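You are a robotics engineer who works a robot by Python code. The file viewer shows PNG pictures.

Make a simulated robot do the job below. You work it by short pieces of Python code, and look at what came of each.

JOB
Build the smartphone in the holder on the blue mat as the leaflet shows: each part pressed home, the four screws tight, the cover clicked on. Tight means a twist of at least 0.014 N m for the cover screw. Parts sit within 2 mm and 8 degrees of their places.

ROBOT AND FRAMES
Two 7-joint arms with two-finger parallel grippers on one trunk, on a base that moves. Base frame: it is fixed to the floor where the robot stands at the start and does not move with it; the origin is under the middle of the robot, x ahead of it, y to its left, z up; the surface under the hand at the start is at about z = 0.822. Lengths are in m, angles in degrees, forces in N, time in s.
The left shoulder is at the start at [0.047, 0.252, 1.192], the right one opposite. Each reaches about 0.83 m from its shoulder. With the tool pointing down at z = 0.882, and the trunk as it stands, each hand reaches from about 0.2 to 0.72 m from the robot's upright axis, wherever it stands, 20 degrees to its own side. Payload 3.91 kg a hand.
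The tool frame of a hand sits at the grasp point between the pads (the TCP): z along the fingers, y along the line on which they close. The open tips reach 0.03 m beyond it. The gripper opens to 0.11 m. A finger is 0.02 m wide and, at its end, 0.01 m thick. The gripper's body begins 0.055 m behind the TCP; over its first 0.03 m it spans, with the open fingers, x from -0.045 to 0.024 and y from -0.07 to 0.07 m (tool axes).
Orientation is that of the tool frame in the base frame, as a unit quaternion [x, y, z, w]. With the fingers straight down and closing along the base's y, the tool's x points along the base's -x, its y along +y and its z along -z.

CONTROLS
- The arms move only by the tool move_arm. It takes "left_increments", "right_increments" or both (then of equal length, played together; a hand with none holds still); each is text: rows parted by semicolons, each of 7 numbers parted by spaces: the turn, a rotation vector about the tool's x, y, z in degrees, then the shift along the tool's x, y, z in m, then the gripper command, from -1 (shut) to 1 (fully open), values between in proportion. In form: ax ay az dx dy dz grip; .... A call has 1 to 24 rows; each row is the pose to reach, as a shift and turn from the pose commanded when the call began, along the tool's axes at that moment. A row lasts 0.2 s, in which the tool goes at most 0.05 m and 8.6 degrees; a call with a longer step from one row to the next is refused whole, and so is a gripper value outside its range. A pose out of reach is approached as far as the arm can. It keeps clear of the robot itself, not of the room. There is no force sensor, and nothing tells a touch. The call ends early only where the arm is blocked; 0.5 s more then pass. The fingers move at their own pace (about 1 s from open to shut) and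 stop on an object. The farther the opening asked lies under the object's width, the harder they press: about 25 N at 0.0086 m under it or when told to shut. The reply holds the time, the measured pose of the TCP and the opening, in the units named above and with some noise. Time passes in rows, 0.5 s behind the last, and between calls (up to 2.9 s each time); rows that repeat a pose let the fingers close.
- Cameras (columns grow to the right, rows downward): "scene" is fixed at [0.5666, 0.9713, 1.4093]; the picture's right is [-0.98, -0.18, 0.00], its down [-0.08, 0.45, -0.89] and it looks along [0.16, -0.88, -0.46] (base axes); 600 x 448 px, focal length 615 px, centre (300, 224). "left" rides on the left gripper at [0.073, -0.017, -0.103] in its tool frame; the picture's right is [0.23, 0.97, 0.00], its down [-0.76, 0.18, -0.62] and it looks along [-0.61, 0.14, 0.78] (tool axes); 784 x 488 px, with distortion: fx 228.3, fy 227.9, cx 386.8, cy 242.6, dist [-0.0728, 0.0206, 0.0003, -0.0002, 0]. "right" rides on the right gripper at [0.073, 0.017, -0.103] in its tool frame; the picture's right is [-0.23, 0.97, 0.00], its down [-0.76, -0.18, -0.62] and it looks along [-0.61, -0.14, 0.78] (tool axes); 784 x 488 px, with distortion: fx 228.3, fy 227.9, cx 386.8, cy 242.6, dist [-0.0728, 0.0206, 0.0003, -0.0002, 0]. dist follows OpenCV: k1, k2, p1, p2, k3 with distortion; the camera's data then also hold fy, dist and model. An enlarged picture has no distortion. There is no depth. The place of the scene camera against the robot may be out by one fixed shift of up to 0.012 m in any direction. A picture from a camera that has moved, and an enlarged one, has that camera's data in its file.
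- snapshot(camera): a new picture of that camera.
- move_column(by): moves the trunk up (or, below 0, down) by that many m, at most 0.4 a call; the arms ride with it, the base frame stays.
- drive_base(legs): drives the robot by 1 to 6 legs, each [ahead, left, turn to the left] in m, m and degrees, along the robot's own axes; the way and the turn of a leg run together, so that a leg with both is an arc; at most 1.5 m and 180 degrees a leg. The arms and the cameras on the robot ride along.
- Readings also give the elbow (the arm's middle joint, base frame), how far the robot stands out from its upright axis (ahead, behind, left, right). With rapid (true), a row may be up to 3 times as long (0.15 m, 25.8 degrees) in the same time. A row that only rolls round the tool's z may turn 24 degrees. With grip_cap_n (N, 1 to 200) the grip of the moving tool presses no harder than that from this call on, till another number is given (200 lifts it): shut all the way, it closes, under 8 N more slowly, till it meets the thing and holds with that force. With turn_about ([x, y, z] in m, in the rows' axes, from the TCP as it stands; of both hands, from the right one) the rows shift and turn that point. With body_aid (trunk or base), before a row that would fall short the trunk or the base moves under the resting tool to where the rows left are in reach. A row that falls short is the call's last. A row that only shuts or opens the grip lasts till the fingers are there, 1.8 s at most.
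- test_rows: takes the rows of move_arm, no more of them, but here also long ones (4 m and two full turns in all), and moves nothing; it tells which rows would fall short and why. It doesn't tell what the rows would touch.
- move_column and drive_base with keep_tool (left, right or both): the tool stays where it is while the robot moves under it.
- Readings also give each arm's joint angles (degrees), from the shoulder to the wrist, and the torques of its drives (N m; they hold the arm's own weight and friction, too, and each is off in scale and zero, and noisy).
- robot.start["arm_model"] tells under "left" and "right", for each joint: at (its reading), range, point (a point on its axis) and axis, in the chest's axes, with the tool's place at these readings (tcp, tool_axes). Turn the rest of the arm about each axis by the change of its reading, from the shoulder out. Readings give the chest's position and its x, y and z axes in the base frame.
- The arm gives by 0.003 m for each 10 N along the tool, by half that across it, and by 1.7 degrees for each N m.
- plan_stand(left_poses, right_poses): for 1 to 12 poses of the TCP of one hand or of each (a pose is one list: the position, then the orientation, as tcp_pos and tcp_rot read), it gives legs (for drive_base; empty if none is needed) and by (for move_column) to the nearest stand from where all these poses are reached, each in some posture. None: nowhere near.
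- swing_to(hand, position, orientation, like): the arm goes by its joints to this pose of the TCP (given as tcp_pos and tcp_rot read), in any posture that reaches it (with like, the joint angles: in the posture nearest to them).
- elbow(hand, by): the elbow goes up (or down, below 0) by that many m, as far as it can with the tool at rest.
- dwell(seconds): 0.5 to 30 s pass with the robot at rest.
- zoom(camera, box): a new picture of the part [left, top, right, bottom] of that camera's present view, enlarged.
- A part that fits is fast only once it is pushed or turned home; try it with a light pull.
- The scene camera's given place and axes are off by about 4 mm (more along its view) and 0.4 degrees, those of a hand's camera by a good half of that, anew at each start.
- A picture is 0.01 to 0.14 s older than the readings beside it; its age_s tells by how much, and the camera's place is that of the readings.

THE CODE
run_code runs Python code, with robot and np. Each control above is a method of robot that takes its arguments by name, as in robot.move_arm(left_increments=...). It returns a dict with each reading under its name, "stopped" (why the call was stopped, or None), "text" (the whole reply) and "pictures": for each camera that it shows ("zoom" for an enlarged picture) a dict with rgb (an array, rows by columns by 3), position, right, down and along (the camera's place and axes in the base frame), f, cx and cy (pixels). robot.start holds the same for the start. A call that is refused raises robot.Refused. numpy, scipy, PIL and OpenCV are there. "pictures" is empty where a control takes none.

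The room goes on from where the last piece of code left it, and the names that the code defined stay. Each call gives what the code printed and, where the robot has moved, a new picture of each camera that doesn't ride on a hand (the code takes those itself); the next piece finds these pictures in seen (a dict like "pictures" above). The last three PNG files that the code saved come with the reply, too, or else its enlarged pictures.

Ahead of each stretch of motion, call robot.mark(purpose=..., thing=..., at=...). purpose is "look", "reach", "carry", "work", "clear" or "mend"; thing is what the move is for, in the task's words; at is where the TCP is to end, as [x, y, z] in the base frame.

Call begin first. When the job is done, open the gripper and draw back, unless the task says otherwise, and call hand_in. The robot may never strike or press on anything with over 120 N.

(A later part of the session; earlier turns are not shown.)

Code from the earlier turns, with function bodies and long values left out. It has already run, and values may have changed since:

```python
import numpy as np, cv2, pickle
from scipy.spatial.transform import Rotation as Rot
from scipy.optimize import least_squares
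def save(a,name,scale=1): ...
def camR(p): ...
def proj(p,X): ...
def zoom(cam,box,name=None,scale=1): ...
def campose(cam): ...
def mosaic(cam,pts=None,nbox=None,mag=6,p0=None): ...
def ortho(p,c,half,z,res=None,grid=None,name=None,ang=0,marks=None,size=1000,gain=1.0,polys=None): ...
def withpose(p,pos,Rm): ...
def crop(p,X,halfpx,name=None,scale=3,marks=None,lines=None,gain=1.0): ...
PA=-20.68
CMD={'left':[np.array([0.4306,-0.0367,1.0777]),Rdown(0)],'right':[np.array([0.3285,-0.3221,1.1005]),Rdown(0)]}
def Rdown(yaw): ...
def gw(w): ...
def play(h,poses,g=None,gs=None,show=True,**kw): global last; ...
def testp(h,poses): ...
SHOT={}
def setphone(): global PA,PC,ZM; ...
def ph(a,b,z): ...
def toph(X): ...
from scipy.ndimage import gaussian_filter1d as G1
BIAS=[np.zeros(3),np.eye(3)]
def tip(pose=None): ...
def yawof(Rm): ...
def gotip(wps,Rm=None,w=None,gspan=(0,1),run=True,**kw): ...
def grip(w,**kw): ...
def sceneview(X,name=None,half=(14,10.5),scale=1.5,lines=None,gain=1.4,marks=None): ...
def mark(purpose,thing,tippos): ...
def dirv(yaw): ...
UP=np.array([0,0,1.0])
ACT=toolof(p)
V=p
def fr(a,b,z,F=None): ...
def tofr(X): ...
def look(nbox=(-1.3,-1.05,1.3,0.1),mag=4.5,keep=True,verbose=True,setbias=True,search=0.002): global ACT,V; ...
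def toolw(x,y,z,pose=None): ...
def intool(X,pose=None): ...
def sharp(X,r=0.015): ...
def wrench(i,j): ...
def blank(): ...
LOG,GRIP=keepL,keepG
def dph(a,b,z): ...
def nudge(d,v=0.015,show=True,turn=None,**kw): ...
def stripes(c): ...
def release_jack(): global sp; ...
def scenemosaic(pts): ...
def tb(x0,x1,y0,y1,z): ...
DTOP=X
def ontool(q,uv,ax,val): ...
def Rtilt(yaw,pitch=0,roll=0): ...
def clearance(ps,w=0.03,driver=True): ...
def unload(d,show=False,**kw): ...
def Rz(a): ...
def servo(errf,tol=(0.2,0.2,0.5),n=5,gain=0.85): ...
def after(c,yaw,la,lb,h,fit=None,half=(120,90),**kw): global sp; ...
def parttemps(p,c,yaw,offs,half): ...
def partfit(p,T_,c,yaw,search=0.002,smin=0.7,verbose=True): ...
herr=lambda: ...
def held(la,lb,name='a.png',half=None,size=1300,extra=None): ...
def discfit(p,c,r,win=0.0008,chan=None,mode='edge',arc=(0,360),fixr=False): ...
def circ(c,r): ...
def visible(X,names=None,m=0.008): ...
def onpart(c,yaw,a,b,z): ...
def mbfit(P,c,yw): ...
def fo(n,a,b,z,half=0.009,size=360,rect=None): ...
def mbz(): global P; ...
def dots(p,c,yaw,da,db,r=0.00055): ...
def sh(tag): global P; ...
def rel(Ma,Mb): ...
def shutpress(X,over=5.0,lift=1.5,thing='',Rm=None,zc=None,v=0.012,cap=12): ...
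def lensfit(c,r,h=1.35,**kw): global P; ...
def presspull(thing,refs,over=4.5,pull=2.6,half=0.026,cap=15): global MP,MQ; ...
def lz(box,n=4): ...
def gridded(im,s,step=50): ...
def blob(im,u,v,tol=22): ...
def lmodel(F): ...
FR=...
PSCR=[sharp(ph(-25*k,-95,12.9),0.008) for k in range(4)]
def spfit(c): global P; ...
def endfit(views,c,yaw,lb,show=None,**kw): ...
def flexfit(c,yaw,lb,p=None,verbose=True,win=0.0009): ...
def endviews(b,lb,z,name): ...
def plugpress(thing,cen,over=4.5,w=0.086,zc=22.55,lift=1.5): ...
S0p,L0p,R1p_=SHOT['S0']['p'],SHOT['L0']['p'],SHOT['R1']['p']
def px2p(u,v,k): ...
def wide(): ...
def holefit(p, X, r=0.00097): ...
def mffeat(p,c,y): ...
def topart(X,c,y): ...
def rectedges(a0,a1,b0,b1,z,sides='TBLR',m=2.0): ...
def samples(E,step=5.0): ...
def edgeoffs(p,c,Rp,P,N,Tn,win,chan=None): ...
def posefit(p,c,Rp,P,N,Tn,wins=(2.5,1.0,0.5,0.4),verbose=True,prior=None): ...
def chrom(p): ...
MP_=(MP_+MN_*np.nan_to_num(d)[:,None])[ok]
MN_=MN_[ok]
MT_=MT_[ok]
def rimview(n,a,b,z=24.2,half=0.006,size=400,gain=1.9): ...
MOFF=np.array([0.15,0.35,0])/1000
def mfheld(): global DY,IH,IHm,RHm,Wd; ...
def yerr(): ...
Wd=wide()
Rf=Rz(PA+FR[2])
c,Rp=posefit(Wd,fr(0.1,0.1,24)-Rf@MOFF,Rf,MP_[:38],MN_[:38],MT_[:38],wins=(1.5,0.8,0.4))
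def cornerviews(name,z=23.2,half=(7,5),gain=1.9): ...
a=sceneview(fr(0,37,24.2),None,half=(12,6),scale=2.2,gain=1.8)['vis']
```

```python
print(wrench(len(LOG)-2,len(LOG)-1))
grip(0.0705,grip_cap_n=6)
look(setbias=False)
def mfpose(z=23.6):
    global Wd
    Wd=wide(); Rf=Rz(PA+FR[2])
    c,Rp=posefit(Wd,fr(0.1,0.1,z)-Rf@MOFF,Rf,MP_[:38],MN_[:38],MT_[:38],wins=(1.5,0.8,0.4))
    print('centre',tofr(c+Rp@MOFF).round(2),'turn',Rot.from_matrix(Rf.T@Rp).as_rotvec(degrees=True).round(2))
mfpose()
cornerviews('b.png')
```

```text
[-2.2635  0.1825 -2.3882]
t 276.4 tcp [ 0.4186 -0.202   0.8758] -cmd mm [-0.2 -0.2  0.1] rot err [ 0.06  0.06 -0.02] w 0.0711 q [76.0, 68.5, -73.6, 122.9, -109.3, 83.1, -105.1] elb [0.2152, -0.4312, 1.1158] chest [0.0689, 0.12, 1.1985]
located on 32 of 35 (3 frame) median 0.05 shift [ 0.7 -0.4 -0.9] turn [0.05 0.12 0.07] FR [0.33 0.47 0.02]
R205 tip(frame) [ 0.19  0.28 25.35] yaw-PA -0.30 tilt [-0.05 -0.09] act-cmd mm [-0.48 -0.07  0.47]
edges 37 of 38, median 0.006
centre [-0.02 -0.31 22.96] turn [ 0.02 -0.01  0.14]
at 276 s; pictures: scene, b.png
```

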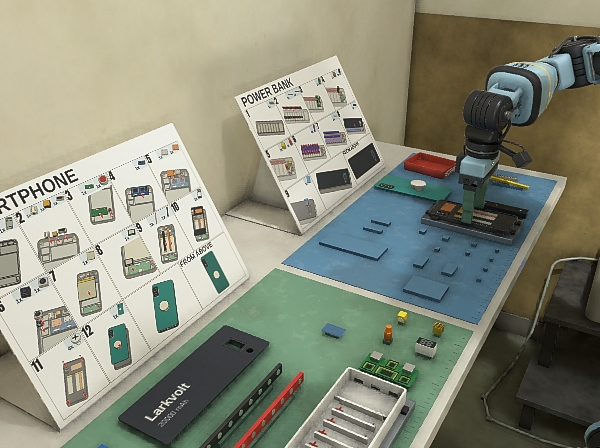

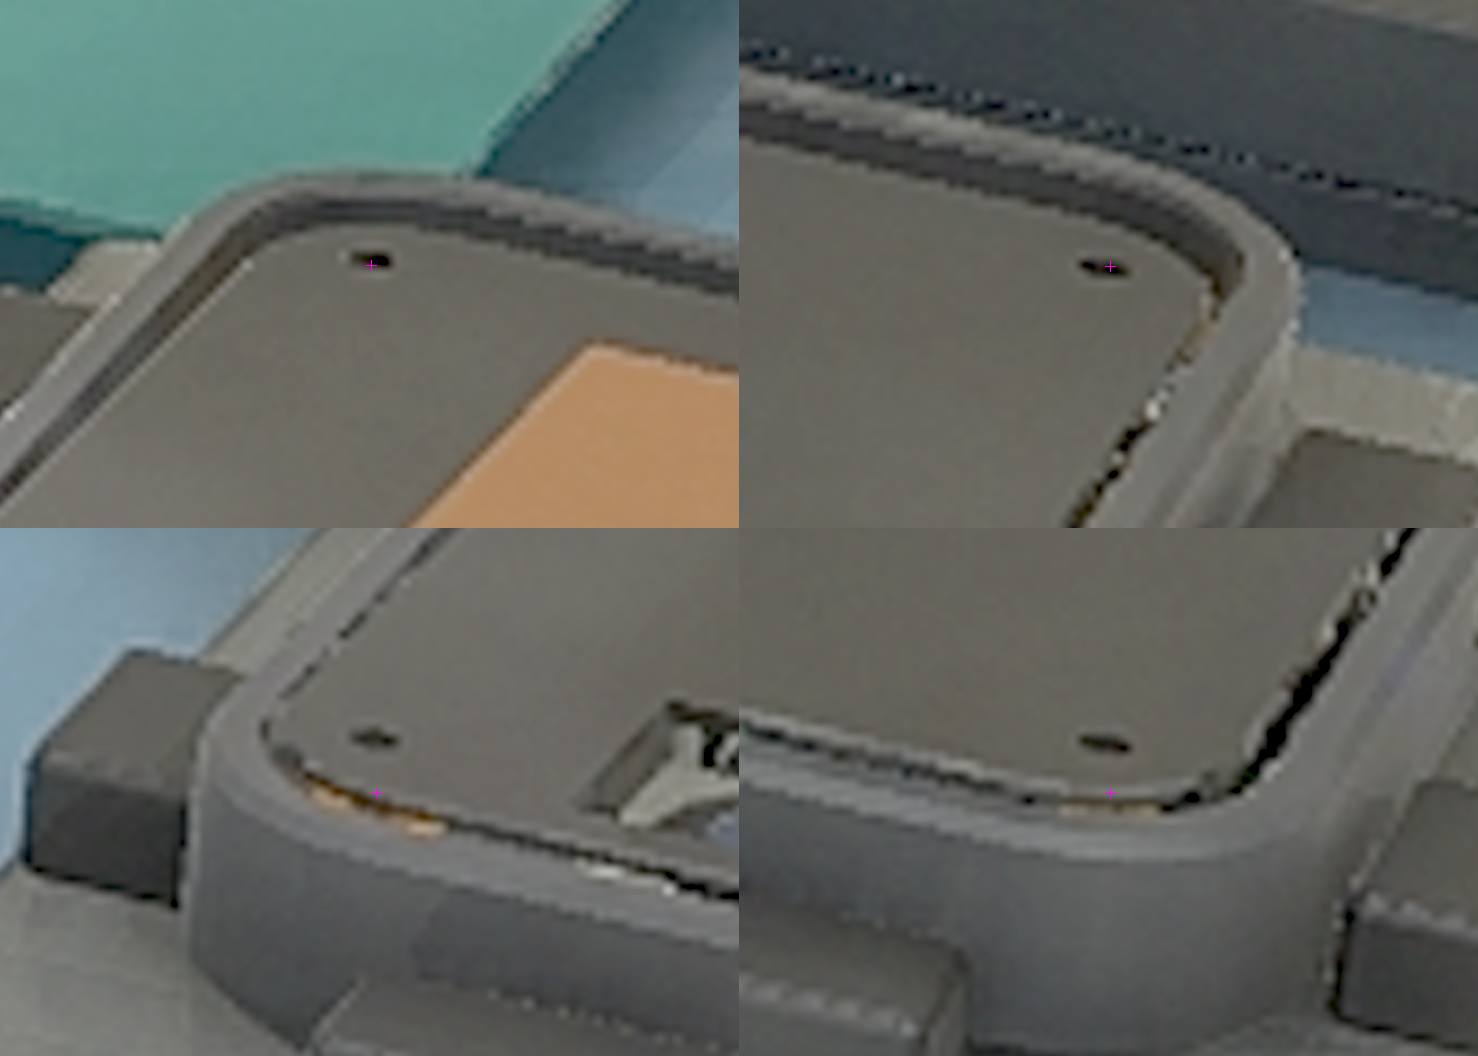

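```python
look(setbias=False); mfpose()
cornerviews('b.png')
save(ortho(Wd,fr(0,0,28),(0.092,0.05),ZM+0.023,size=1200,ang=PA+FR[2],gain=1.5),'a.png')
```

```text
located on 31 of 35 (3 frame) median 0.04 shift [ 0.6 -0.4 -1. ] turn [0.04 0.1  0.07] FR [0.33 0.47 0.02]
R206 tip(frame) [ 0.18  0.28 25.37] yaw-PA -0.30 tilt [-0.06 -0.11] act-cmd mm [-0.5  -0.07  0.48]
edges 37 of 38, median 0.007
centre [-0.03 -0.3  22.97] turn [-0.   -0.03  0.13]
at 276 s; pictures: b.png, a.png
```

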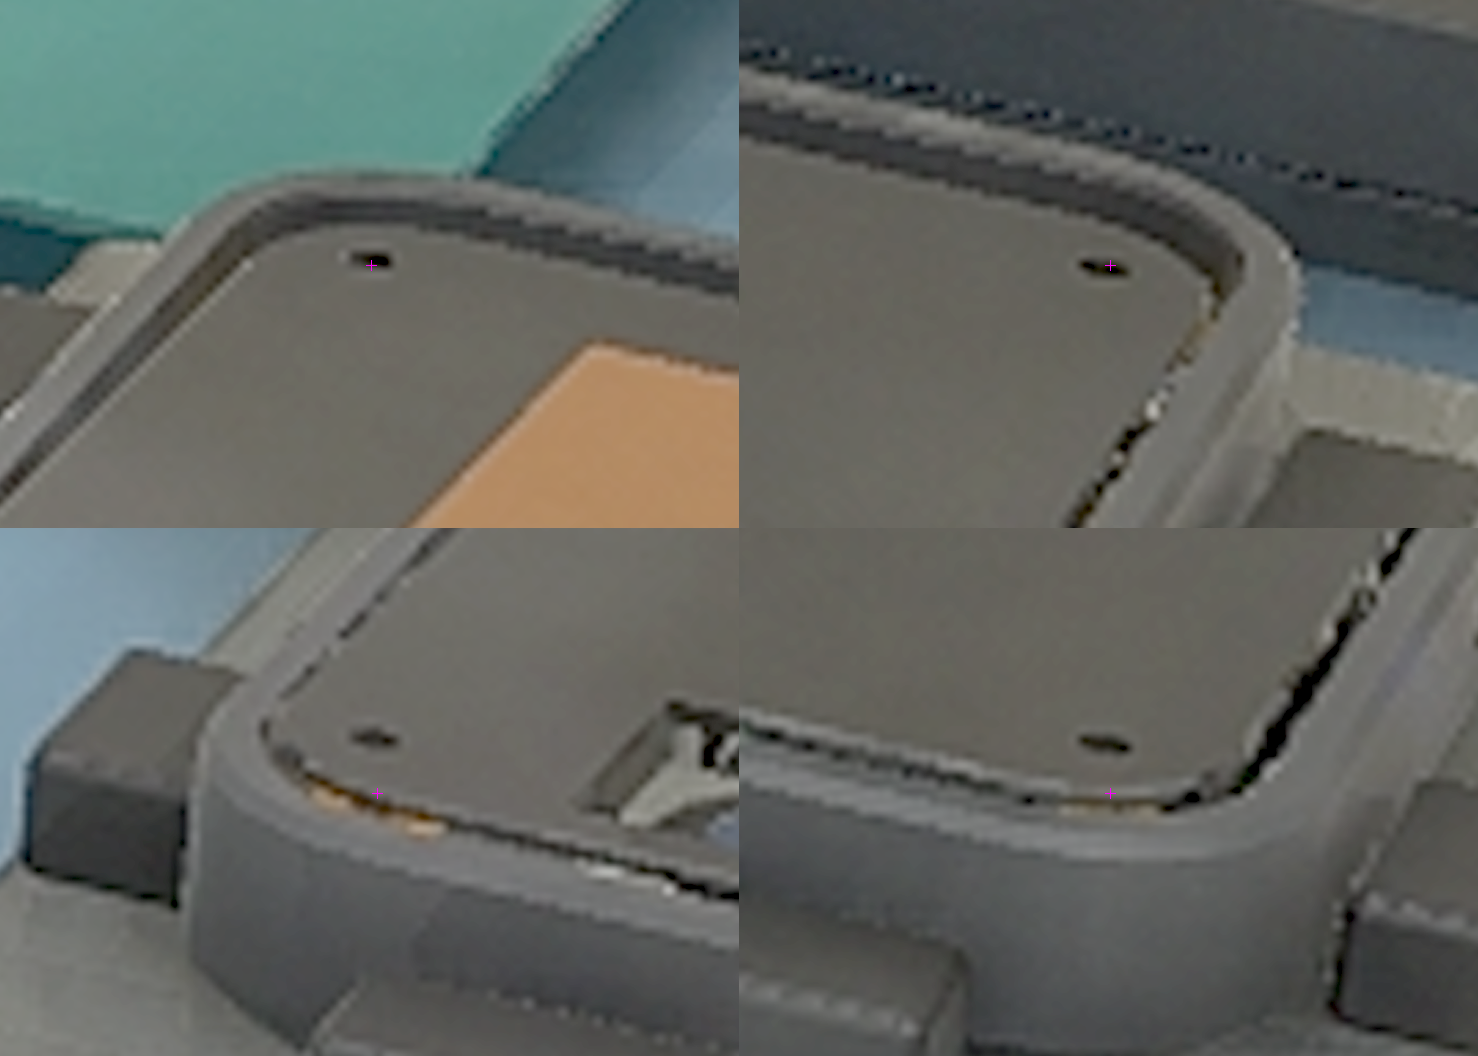

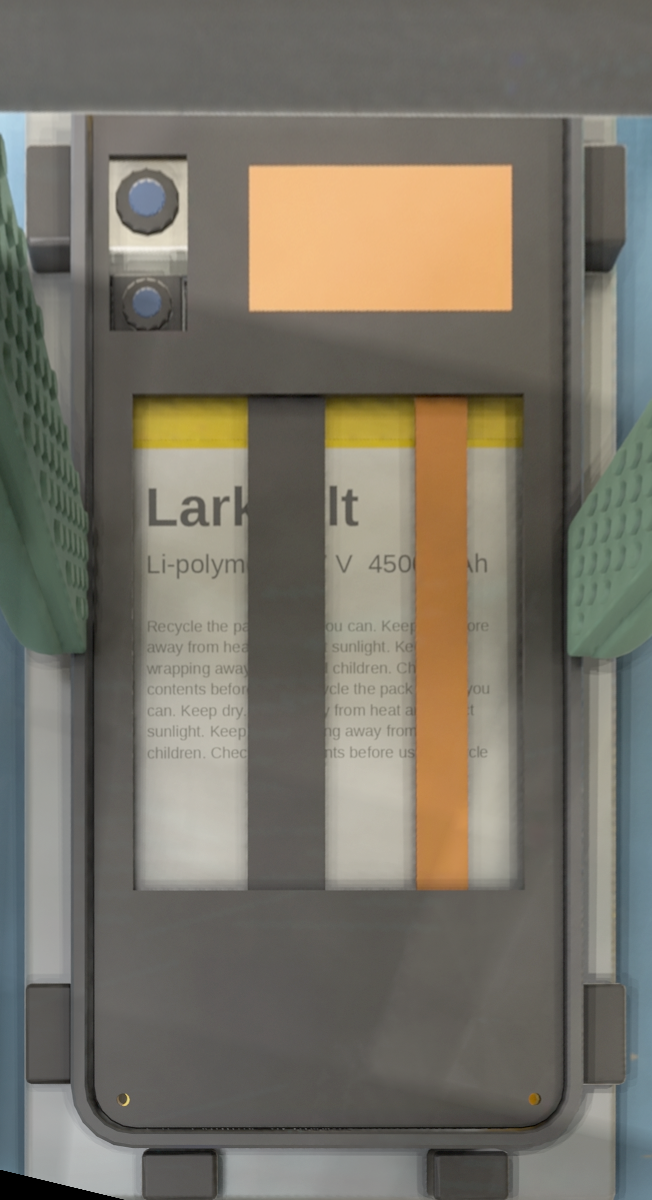

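```python
ims=[]
for b in (31.5,-31.5):
    X=fr(-76.5,b,23); P_=sharp(X,0.008); ims.append(ortho(P_,X,0.004,X[2],size=600,ang=PA,gain=1.7,grid=0.001))
save(np.hstack(ims),'a.png')
print(type(PSCR))
Ps=PSCR if isinstance(PSCR,dict) and 'rgb' in PSCR else None
if Ps is not None:
    print(toph(Ps['position']))
    save(np.hstack([crop(Ps,ph(a,-95,12.9),50,None,scale=4,gain=1.6)['vis'] for a in (0,-25,-50,-75)]),'b.png')
p=zoom('scene',[15,320,130,420],'l11.png',1.5)
```

```text
<class 'list'>
at 276 s; pictures: a.png, l11.png
```

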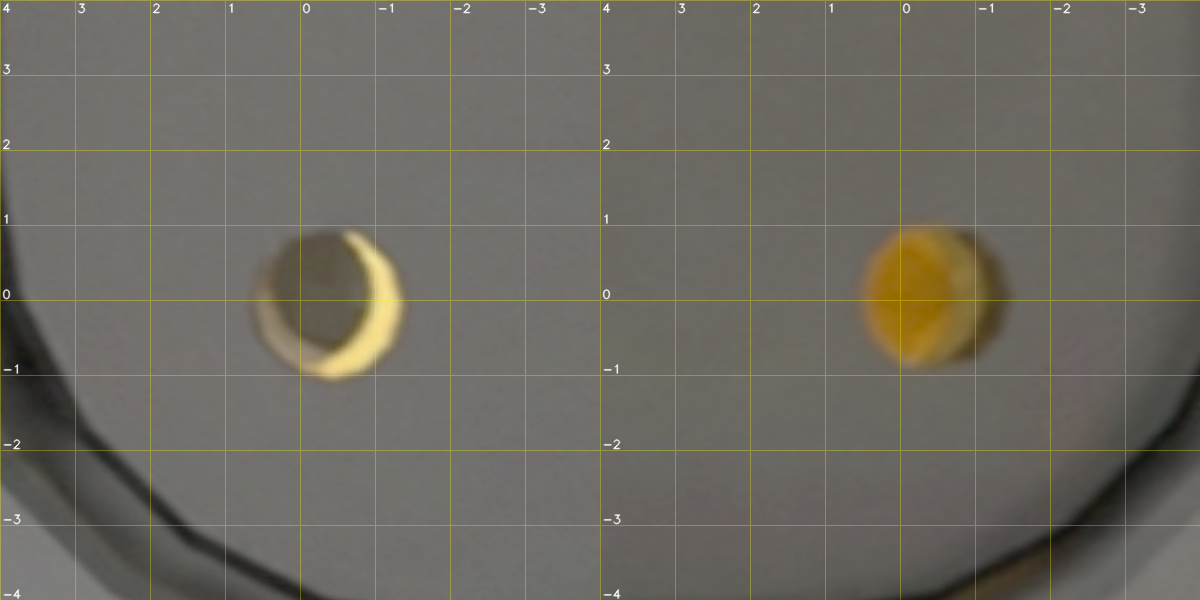

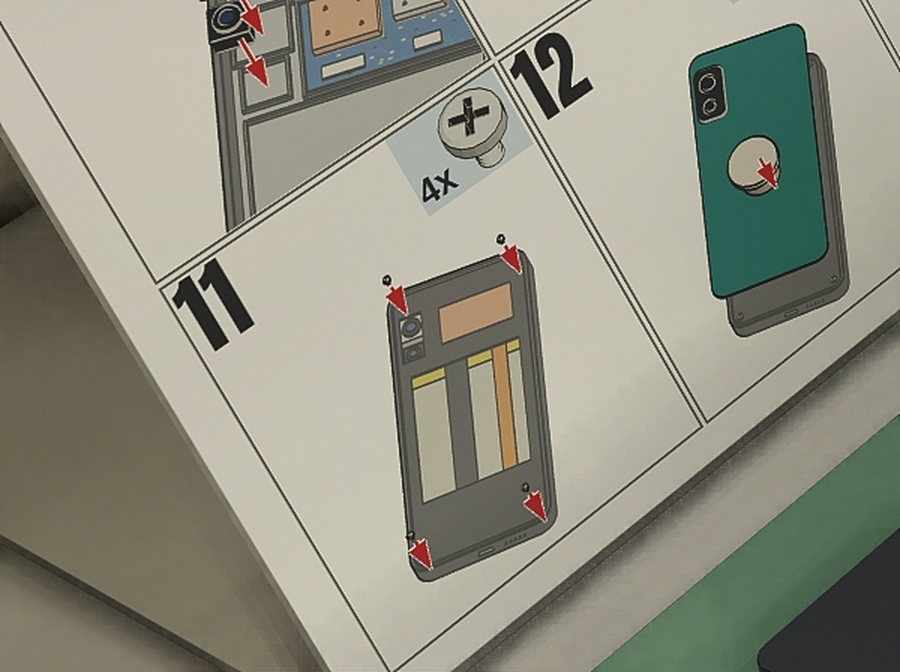

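```python
print(len(PSCR),[toph(p['position']).round(0) for p in PSCR])
save(np.hstack([crop(p,ph(a,-95,12.9),50,None,scale=4,gain=1.6)['vis'] for p,a in zip(PSCR,(0,-25,-50,-75))]),'b.png')
Xd=np.r_[DTOP[:2],ZM+0.07]
ims=[sceneview(Xd,None,half=(12,30),scale=0.7,gain=1.5)['vis']]
for s in SHOT:
    p=SHOT[s]['p']; okk=True
    for z in (0.05,0.115):
        X=np.r_[DTOP[:2],ZM+z]; c=(X-p['position'])@camR(p); u,v=proj(p,X); H,W=p['rgb'].shape[:2]
        if c[2]<0.02 or not(0<u<W and 0<v<H): okk=False
    if okk: print(s,toph(p['position']).round(0),end='; ')
save(ims[0],'a.png')
```

```text
4 [array([  41., -134.,  149.]), array([  41., -134.,  149.]), array([  41., -134.,  149.]), array([  41., -134.,  149.])]
S0 [-274. 1155.  595.]; R0 [-115. -153.  379.]; L0 [-111.  116.  361.]; R1 [-119.  -27.  379.]; R112 [  13. -177.  161.]; R168 [  41. -134.  149.];
at 276 s; pictures: b.png, a.png
```

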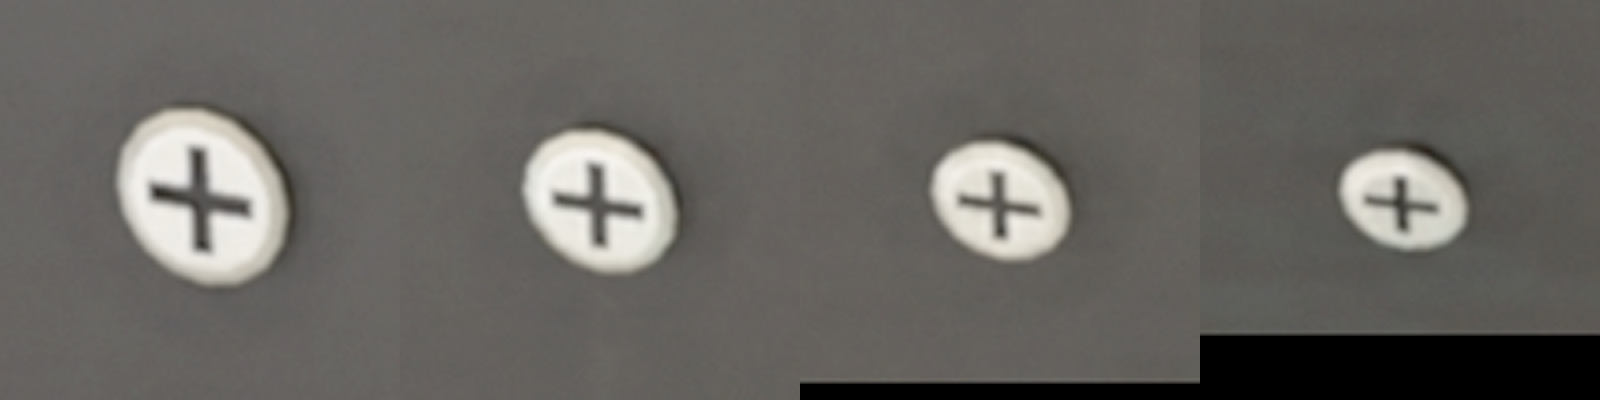

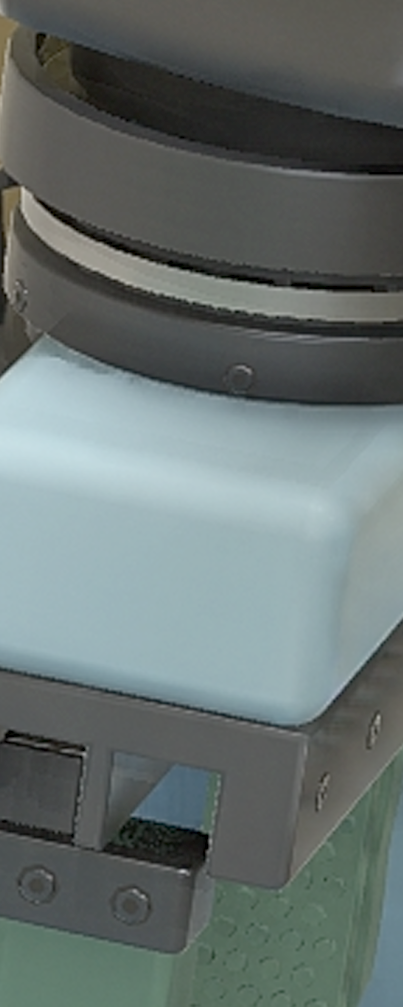

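```python
def sideview(p,X,hw=0.02,z0=0.0,z1=0.12,res=0.00013,gain=1.5,grid=True):
    "upright plane through X that faces the camera"
    d=X-p['position']; d[2]=0; d/=np.linalg.norm(d); r=np.array([d[1],-d[0],0])
    us=np.arange(-hw,hw,res); zs=np.arange(z1,z0,-res)
    P=np.r_[X[:2],ZM]+r*us[None,:,None]+UP*zs[:,None,None]; uv=proj(p,P).astype(np.float32)
    im=cv2.remap(p['rgb'],uv[...,0],uv[...,1],cv2.INTER_CUBIC); im=(255*(im/255.)**(1/gain)).astype(np.uint8)
    if grid:
        st=0.01 if z1-z0>0.03 else 0.001
        for z in np.arange(np.ceil(z0/st)*st,z1,st):
            v=int((z1-z)/res); cv2.line(im,(0,v),(14,v),(255,255,0),1); cv2.putText(im,'%.0f'%(z*1e3),(16,v+4),0,0.4,(255,255,0),1,cv2.LINE_AA)
        cv2.line(im,(int(hw/res),0),(int(hw/res),12),(255,0,255),1); cv2.line(im,(int(hw/res),len(zs)-12),(int(hw/res),len(zs)),(255,0,255),1)
    return im
pts=np.array([np.r_[DTOP[:2],ZM+z]+[dx,dy,0] for z in(0,0.115) for dx in(-.015,.015) for dy in (-.015,.015)])
print(proj(campose('right'),pts).round(0))
ps_=[SHOT[s]['p'] for s in ('S0','R0','R1','L0','R112')]
try:
    m=mosaic('right',pts,mag=5); ps_.append(withpose(m,V['position'],camR(V)))
except Exception as e: print(e)
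save(np.hstack([sideview(p,DTOP) for p in ps_]),'a.png')
```

```text
[[224. 260.]
 [241. 247.]
 [249. 278.]
 [267. 266.]
 [118. 391.]
 [140. 381.]
 [172. 404.]
 [195. 396.]]
at 276 s; pictures: a.png
```

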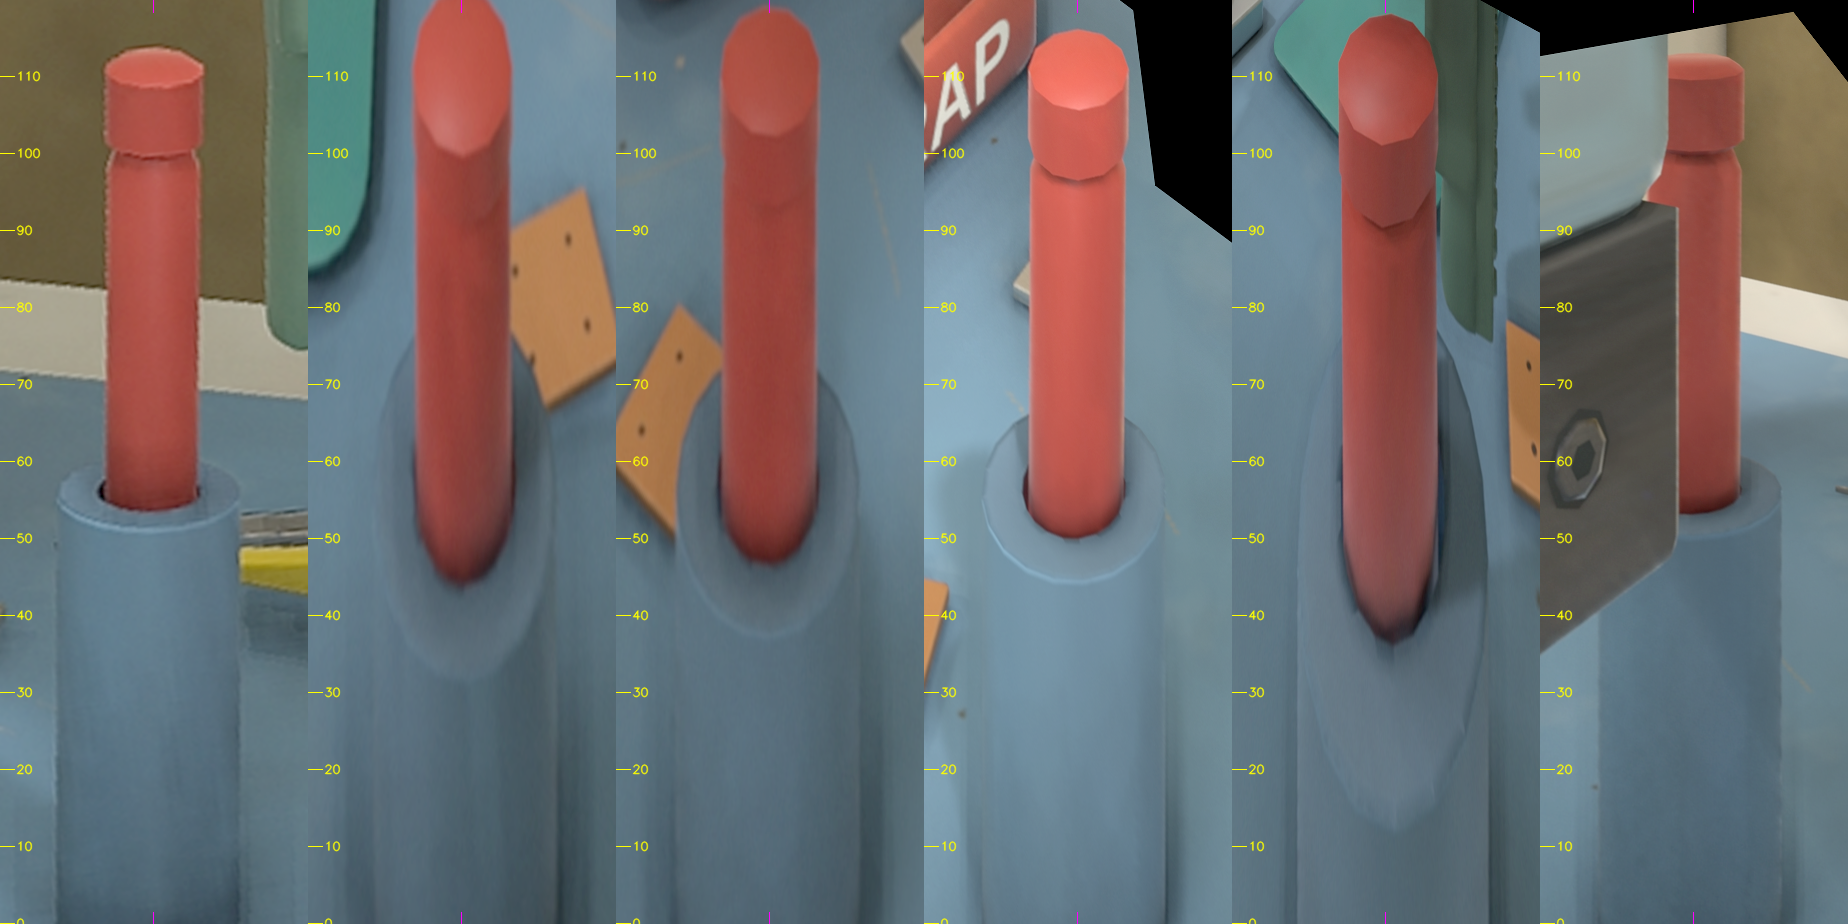

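```python
def railpress():
    t0=tofr(tip()); mark('work','mid-frame',fr(0,0,23.9))
    p,Rm=CMD['right']; up=p+UP*0.0028
    play('right',[(up,Rm),(up,Rm),(up,Rm),(up,Rm)],gs=[GRIP['right'],GRIP['right'],gw(0.051),gw(0.051)],show=False,grip_cap_n=15)
    print('w',last['right_width']); assert last['right_width']<0.053
    i0=len(LOG)-1
    nudge(-UP*(24.5+2.8-23.9+3.5)/1000,v=0.012)
    look(setbias=False); print('wrench',wrench(i0,len(LOG)-1))
railpress(); mfpose(23.0)
cornerviews('b.png',z=23.0)
```

```text
w 0.0529
t 278.9 tcp [ 0.4187 -0.2015  0.8758] -cmd mm [-0.1  0.3  4.2] rot err [ 0.04 -0.05 -0.02] w 0.0508 q [75.7, 68.4, -73.6, 122.7, -109.5, 82.9, -105.2] elb [0.2166, -0.4283, 1.1109] chest [0.0679, 0.1195, 1.1973]
located on 30 of 31 (1 frame) median 0.05 shift [ 0.8 -0.2 -0.8] turn [-0.06  0.06  0.06] FR [0.33 0.47 0.02]
R207 tip(frame) [ 0.64  0.53 23.81] yaw-PA -0.30 tilt [-0.04 -0.18] act-cmd mm [-0.02 -0.01  3.03]
wrench [ -1.4544   0.0334 -10.0615]
edges 38 of 38, median 0.018
centre [-0.07 -0.29 22.98] turn [0.03 0.02 0.12]
at 279 s; pictures: scene, b.png
```

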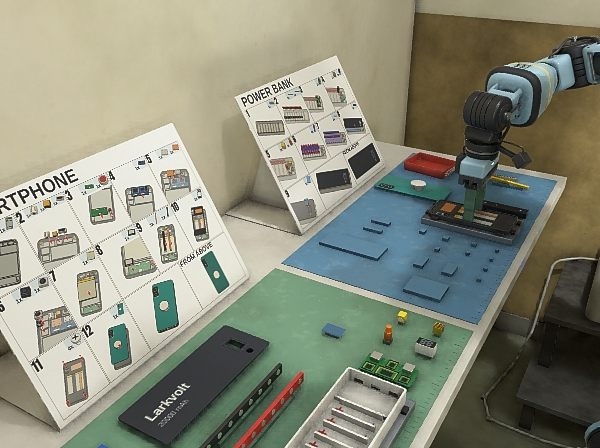

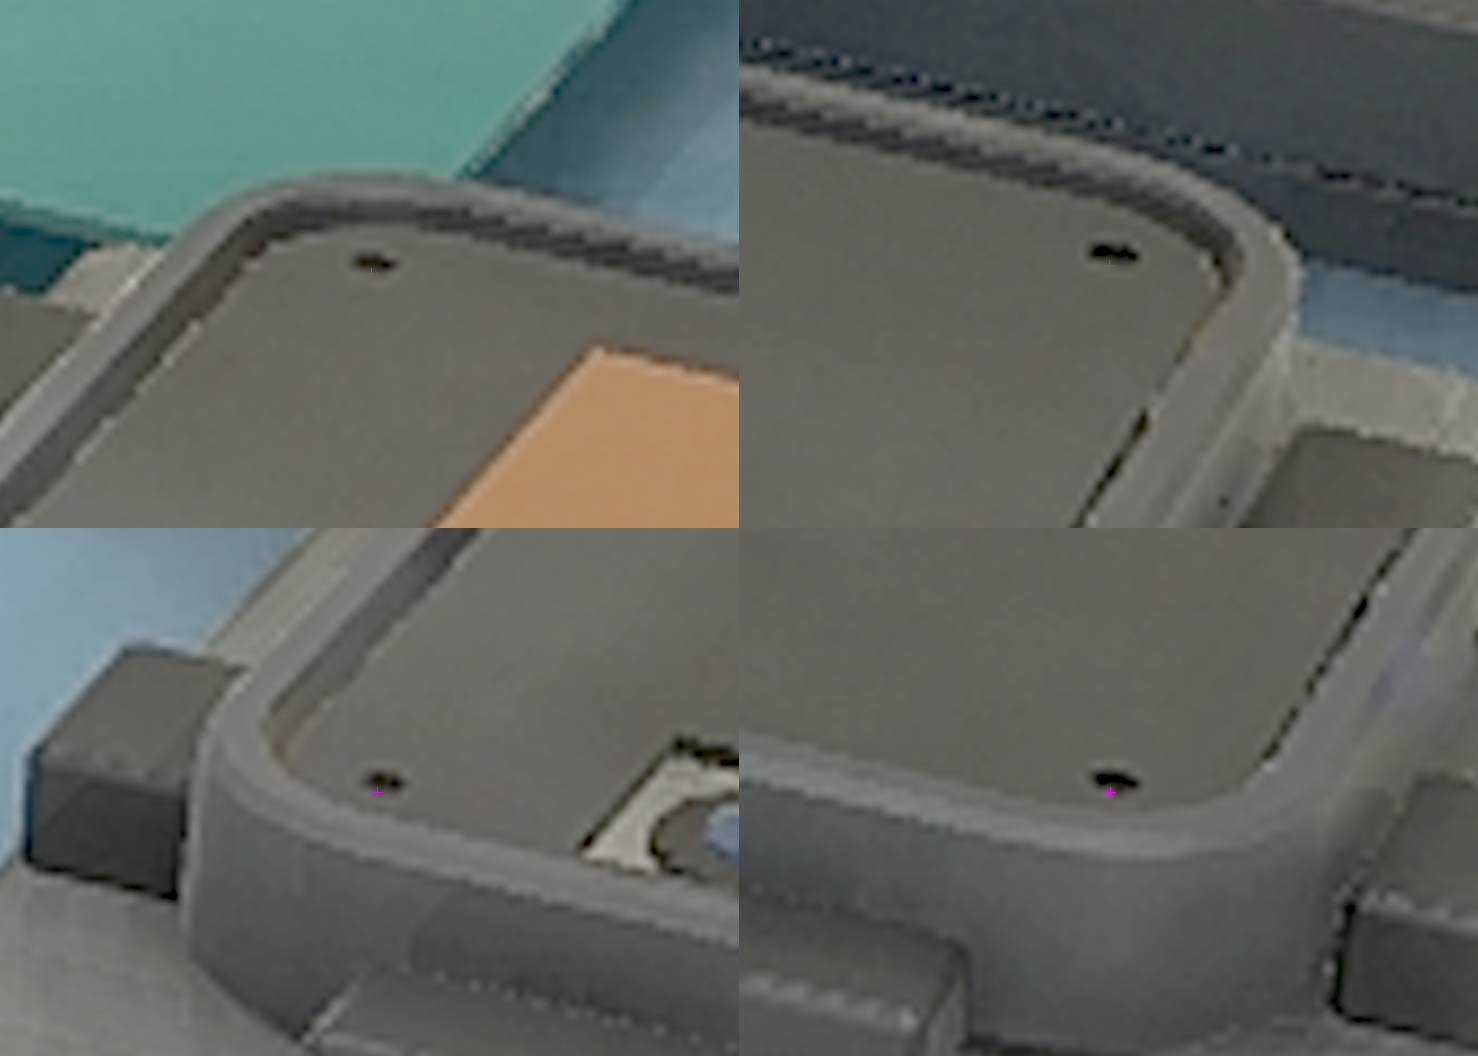

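```python
def redness(I):
    I=I.astype(np.float32); return (I[...,0]-I[...,1])/(I[...,0]+I[...,1]+8)
def silh(p,X,axis,hw=0.009,feat=redness,res=2e-5,span=0.002):
    "both sides of a rod near X: gives the plane normal r, the middle's offset along r and the width"
    d=X-p['position']; r=np.cross(d,axis); r/=np.linalg.norm(r)
    us=np.arange(-hw,hw,res); ts=np.linspace(-span,span,15)
    P=X+r*us[None,:,None]+axis*ts[:,None,None]; uv=proj(p,P).astype(np.float32)
    I=cv2.remap(p['rgb'].astype(np.float32),uv[...,0],uv[...,1],cv2.INTER_LINEAR).mean(0); g=G1(feat(I),5,order=1); n=len(us)//2
    i=g[:n].argmax(); j=n+g[n:].argmin()
    return r,(us[i]+us[j])/2,us[j]-us[i]
def rodfit(ps,X,axis,ss,**kw):
    A=[];B=[];W=[]
    e1=np.cross(axis,[0,1,0]); e1/=np.linalg.norm(e1); e2=np.cross(axis,e1)
    for p in ps:
        row=[]
        for s in ss:
            r,o,w=silh(p,X+axis*s,axis,**kw); A.append([r@e1,r@e2,s*r@e1,s*r@e2]); B.append(o); row.append((round(o*1e3,2),round(w*1e3,2)))
        print([(float(a),float(b)) for a,b in row])
    A=np.array(A);B=np.array(B); x=least_squares(lambda x:(A@x-B)/5e-5,np.zeros(4),loss='soft_l1',x_scale=[1e-4,1e-4,1e-2,1e-2]).x
    ax=axis+x[2]*e1+x[3]*e2
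    return X+x[0]*e1+x[1]*e2,ax/np.linalg.norm(ax)
Xd=np.r_[DTOP[:2],ZM+0.08]
DX,DA=rodfit([SHOT[s]['p'] for s in ('S0','R0','R1','L0')],Xd,UP,[-0.012,-0.005,0.005,0.012])
print(toph(DX).round(2),'lean deg (a,b)',np.degrees([DA@dirv(PA),DA@dirv(PA+90)]).round(2))
Xf=toolw(0,25,0)
a=sideview(withpose(mosaic('scene',np.array([toolw(x,y,z) for x in(-20,20) for y in (-45,45) for z in (-60,35)]),mag=6),S0p['position'],camR(S0p)),toolw(0,-26,0),hw=0.035,z0=0.015,z1=0.115,gain=1.7); save(a,'a.png')
```

```text
[(-0.33, 11.78), (-0.23, 11.62), (0.06, 12.04), (0.19, 12.06)]
[(0.28, 12.8), (-0.04, 12.2), (-0.02, 11.96), (-0.03, 12.18)]
[(-0.11, 12.7), (-0.06, 12.08), (-0.15, 12.14), (-0.13, 12.14)]
[(-0.19, 12.38), (-0.16, 12.4), (-0.08, 12.32), (-0.1, 12.44)]
[  44.33 -154.69   80.  ] lean deg (a,b) [-1.08  0.89]
at 279 s; pictures: a.png
```

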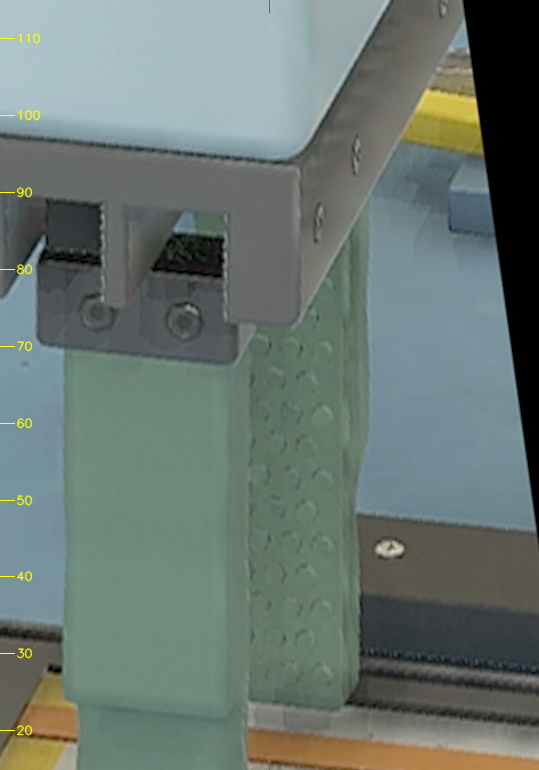

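```python
DG=ph(44.35,-154.7,61)
mark('reach','screwdriver',DG)
unload(0.003)
BIAS[0]=np.array([0.2,0.0,-0.4])/1000
wps=[fr(0.5,0,45),ph(44.35,-85,68),ph(44.35,-135,64),DG]
ps,gs=gotip(wps,Rdown(PA-90),w=0.03,gspan=(0.1,1),v=0.16,acc=0.28,rad=0.03,rspan=(0.05,0.68),run=False)
for (p,Rm),g in zip(ps,gs): print(toph(p+Rm[:,2]*0.03).round(0),round(yawof(Rm)-PA),round(g,2),clearance([(p,Rm)],0.03))
print(testp('right',ps))
```

```text
[ 1.  1. 25.] 0 -0.07 (np.float64(79.1), 0, 0)
[ 1.  1. 31.] 0 -0.07 (np.float64(79.0), 0, 0)
[ 1. -1. 39.] -5 -0.45 (np.float64(75.3), 0, 0)
[ 4. -7. 45.] -12 -0.45 (np.float64(66.7), 0, 0)
[  8. -15.  49.] -20 -0.45 (np.float64(59.0), 0, 0)
[ 13. -23.  52.] -27 -0.45 (np.float64(53.7), 0, 0)
[ 17. -31.  54.] -35 -0.45 (np.float64(51.3), 0, 0)
[ 21. -40.  56.] -42 -0.45 (np.float64(51.6), 0, 0)
[ 25. -48.  58.] -50 -0.45 (np.float64(52.2), 0, 0)
[ 30. -56.  61.] -57 -0.45 (np.float64(51.2), 0, 0)
[ 34. -65.  63.] -64 -0.45 (np.float64(49.1), 0, 0)
[ 37. -73.  65.] -72 -0.45 (np.float64(46.4), 0, 0)
[ 40. -82.  66.] -79 -0.45 (np.float64(43.3), 0, 0)
[ 43. -92.  67.] -87 -0.45 (np.float64(40.8), 0, 0)
[  44. -101.   67.] -90 -0.45 (np.float64(32.5), 0, 2)
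[  44. -111.   66.] -90 -0.45 (np.float64(23.3), 0, 2)
[  44. -121.   66.] -90 -0.45 (np.float64(14.7), 0, 2)
[  44. -130.   65.] -90 -0.45 (np.float64(6.5), 0, 1)
[  44. -140.   64.] -90 -0.45 (np.float64(-3.1), 0, 1)
[  44. -148.   62.] -90 -0.45 (np.float64(-6.5), 0, 2)
[  44. -153.   62.] -90 -0.45 (np.float64(-6.5), 0, 2)
[  44. -155.   61.] -90 -0.45 (np.float64(-6.5), 0, 2)
every row is in reach
at 279 s; pictures: scene
```

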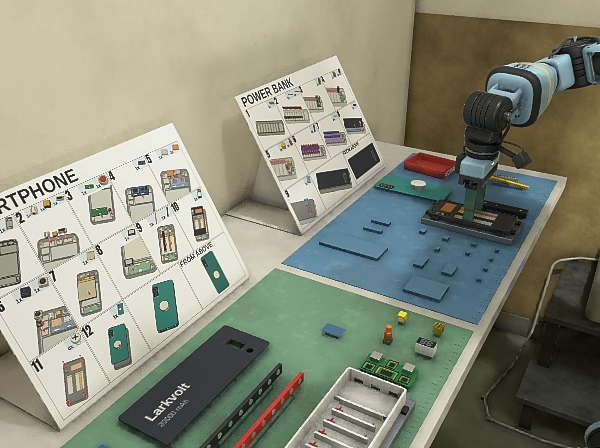

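```python
play('right',ps,gs=gs)
look()
print('handle in tool',intool(ph(44.33,-154.69,80)).round(2))
Wd=wide()
save(crop(Wd,toolw(0,0,10),(330,330),None,scale=1.3,gain=1.3,lines=[[toolw(0,0,z) for z in(-25,35)]])['vis'],'a.png')
```

```text
t 284.3 tcp [ 0.4044 -0.3627  0.911 ] -cmd mm [ 0.3  0.1 -1.2] rot err [ 0.27  0.17 -0.1 ] w 0.0299 q [69.7, 89.0, -64.5, 113.5, -96.8, 75.9, -43.8] elb [0.1245, -0.462, 1.1779] chest [0.0686, 0.1199, 1.1994]
located on 36 of 36 (0 frame) median 0.07 shift [-0.7  0.9 -0.7] turn [ 0.01 -0.1   0.04] FR [0.33 0.47 0.02]
R208 tip(frame) [  43.96 -155.55   60.38] yaw-PA -90.24 tilt [0.14 0.01] act-cmd mm [ 0.07 -0.42 -1.02]
handle in tool [ 0.42 -0.04 10.38]
at 284 s; pictures: scene, a.png
```

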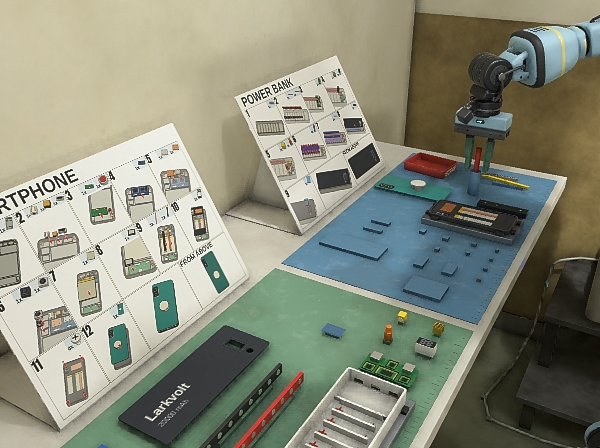

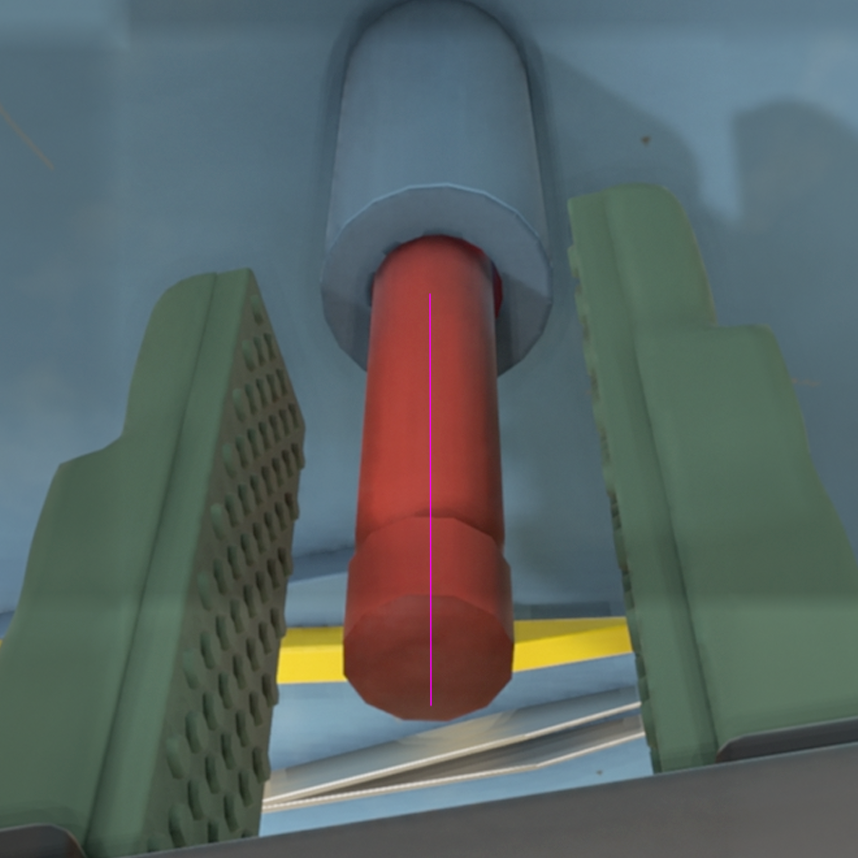

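```python
Pc=sharp(DTOP,0.012)
save(ortho(Pc,DTOP,0.008,ZM+0.111,size=640,ang=PA,gain=1.5,grid=0.001,marks=[toolw(0,0,(ACT[0][2]-ZM)*1000-111)]),'a.png')
X=ph(44.85,-155,55.7)
Pc2=sharp(X,0.016); save(ortho(Pc2,X,0.014,X[2],size=700,ang=PA,gain=1.5,grid=0.002,marks=[toolw(0,0,(ACT[0][2]-X[2])*1000)]),'b.png')
print(toph(DTOP),toph(toolw(0,0,-20.6)),toph(toolw(0,0,34.7)),toph(toolw(0,0,89)))
```

```text
[  44.1771 -154.6674  110.9914] [  44.3943 -155.1816  110.9819] [  44.3418 -155.0611   55.682 ] [  44.2902 -154.9427    1.3822]
at 284 s; pictures: a.png, b.png
```

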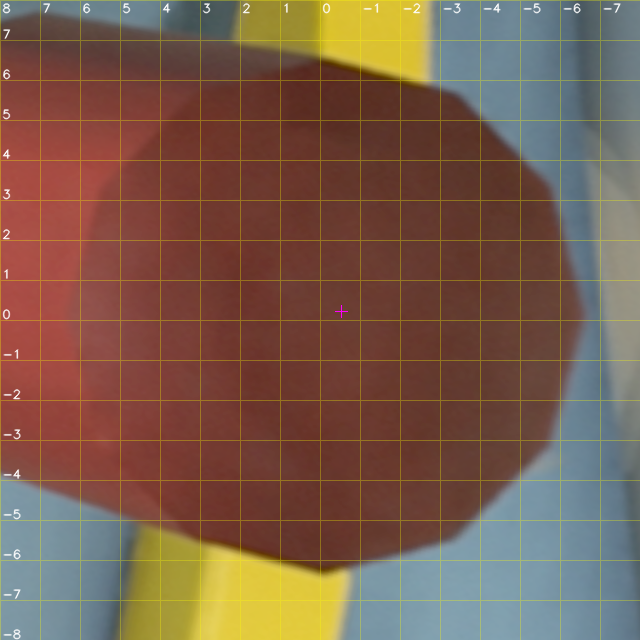

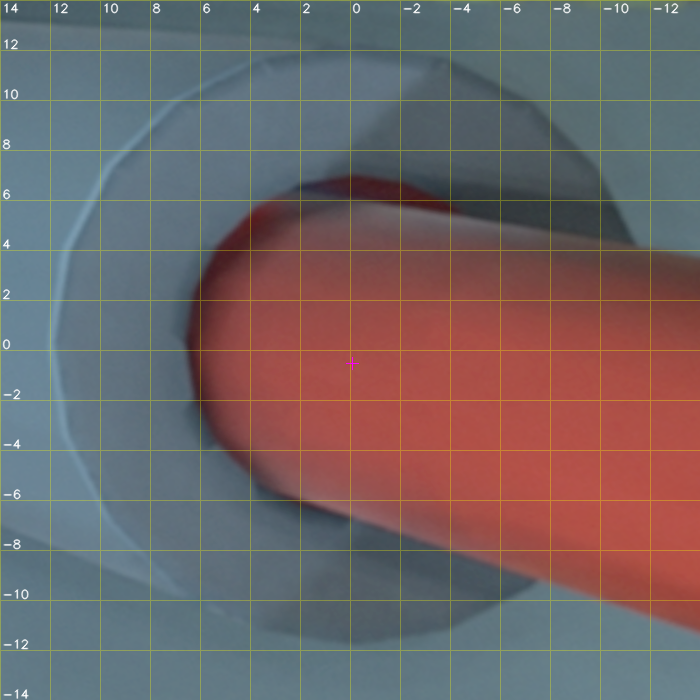

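```python
grip(None,grip_cap_n=20)
look()
Wd=wide()
Pc=sharp(DTOP,0.012)
save(np.hstack([ortho(Pc,DTOP,0.008,ZM+0.111,size=700,ang=PA,gain=1.5,grid=0.001),crop(Wd,toolw(0,0,10),(350,350),None,scale=1.0,gain=1.3,lines=[[toolw(0,0,z) for z in(-25,35)]])['vis']]),'a.png')
```

```text
t 285.4 tcp [ 0.4047 -0.3629  0.911 ] -cmd mm [ 0.6 -0.1 -1.2] rot err [ 0.17  0.1  -0.1 ] w 0.0114 q [69.7, 89.0, -64.5, 113.5, -96.8, 75.9, -43.8] elb [0.1245, -0.462, 1.1779] chest [0.0687, 0.1199, 1.1995]
located on 36 of 36 (0 frame) median 0.07 shift [-0.8  0.9 -0.8] turn [-0.   -0.11  0.04] FR [0.33 0.47 0.02]
R209 tip(frame) [  44.26 -155.61   60.35] yaw-PA -90.23 tilt [ 0.09 -0.05] act-cmd mm [ 0.31 -0.55 -1.05]
at 285 s; pictures: scene, a.png
```

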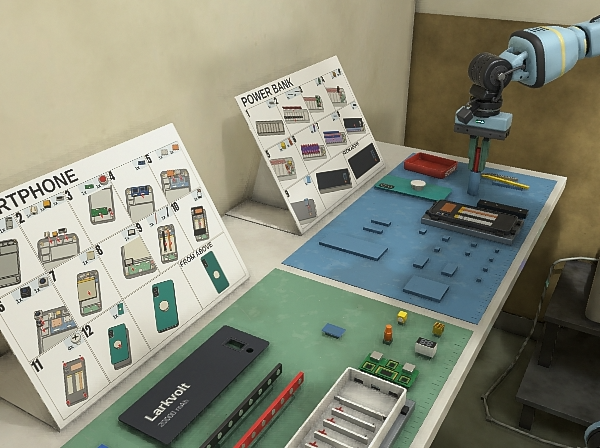

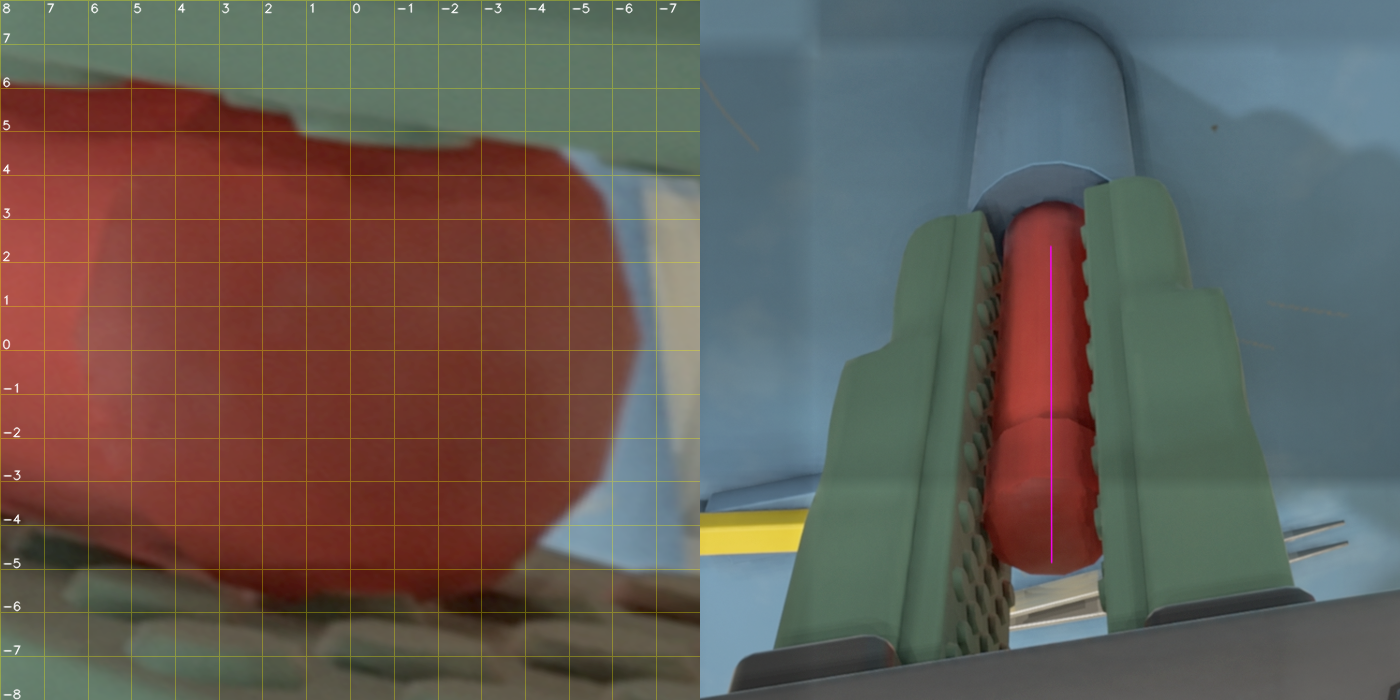

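```python
DRET=dict(cmd=(CMD['right'][0].copy(),CMD['right'][1].copy()),act=(ACT[0].copy(),ACT[1].copy()))
SCR=[ph(a,-95,12.9) for a in (0,-25,-50,-75)]
tg=SCR[0]+UP*0.067
mark('carry','screwdriver',tg)
t0=tip()
wps=[t0+UP*0.075,np.r_[tg[:2],t0[2]+0.065],tg]
gotip(wps,Rdown(PA),v=0.12,acc=0.25,rad=0.014,rspan=(0.33,0.92))
look()
Pt=sharp(toolw(0,0,88),0.012)
a=sideview(Pt,toolw(0,0,88),hw=0.012,z0=0.005,z1=0.075,res=0.00008)
def scenepic(X,r=0.015,rz=None):
    rz=rz or r
    m=mosaic('scene',np.array([X+[dx,dy,dz] for dx in(-r,r) for dy in(-r,r) for dz in(-rz,rz)]),mag=6); return withpose(m,S0p['position'],camR(S0p))
Sp=scenepic(toolw(0,0,68),0.015,0.04)
b=sideview(Sp,toolw(0,0,88),hw=0.012,z0=0.005,z1=0.075,res=0.00008)
save(np.hstack([a,b]),'a.png')
save(crop(Pt,toolw(0,0,88),(70,70),None,scale=6,gain=1.4)['vis'],'b.png')
```

```text
t 290.3 tcp [ 0.3831 -0.2912  0.9308] -cmd mm [-0.6 -0.5 -0.9] rot err [ 0.22 -0.09  0.09] w 0.0114 q [67.0, 87.1, -58.7, 126.6, -99.2, 80.9, -119.6] elb [0.1301, -0.4633, 1.171] chest [0.0686, 0.1199, 1.1995]
located on 56 of 59 (4 frame) median 0.05 shift [ 0.3 -0.5 -1.1] turn [ 0.07 -0.08  0.04] FR [0.35 0.49 0.05]
R210 tip(frame) [ -0.89 -95.49  79.81] yaw-PA 0.04 tilt [ 0.14 -0.26] act-cmd mm [-0.26 -0.46 -1.14]
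at 290 s; pictures: scene, a.png, b.png
```

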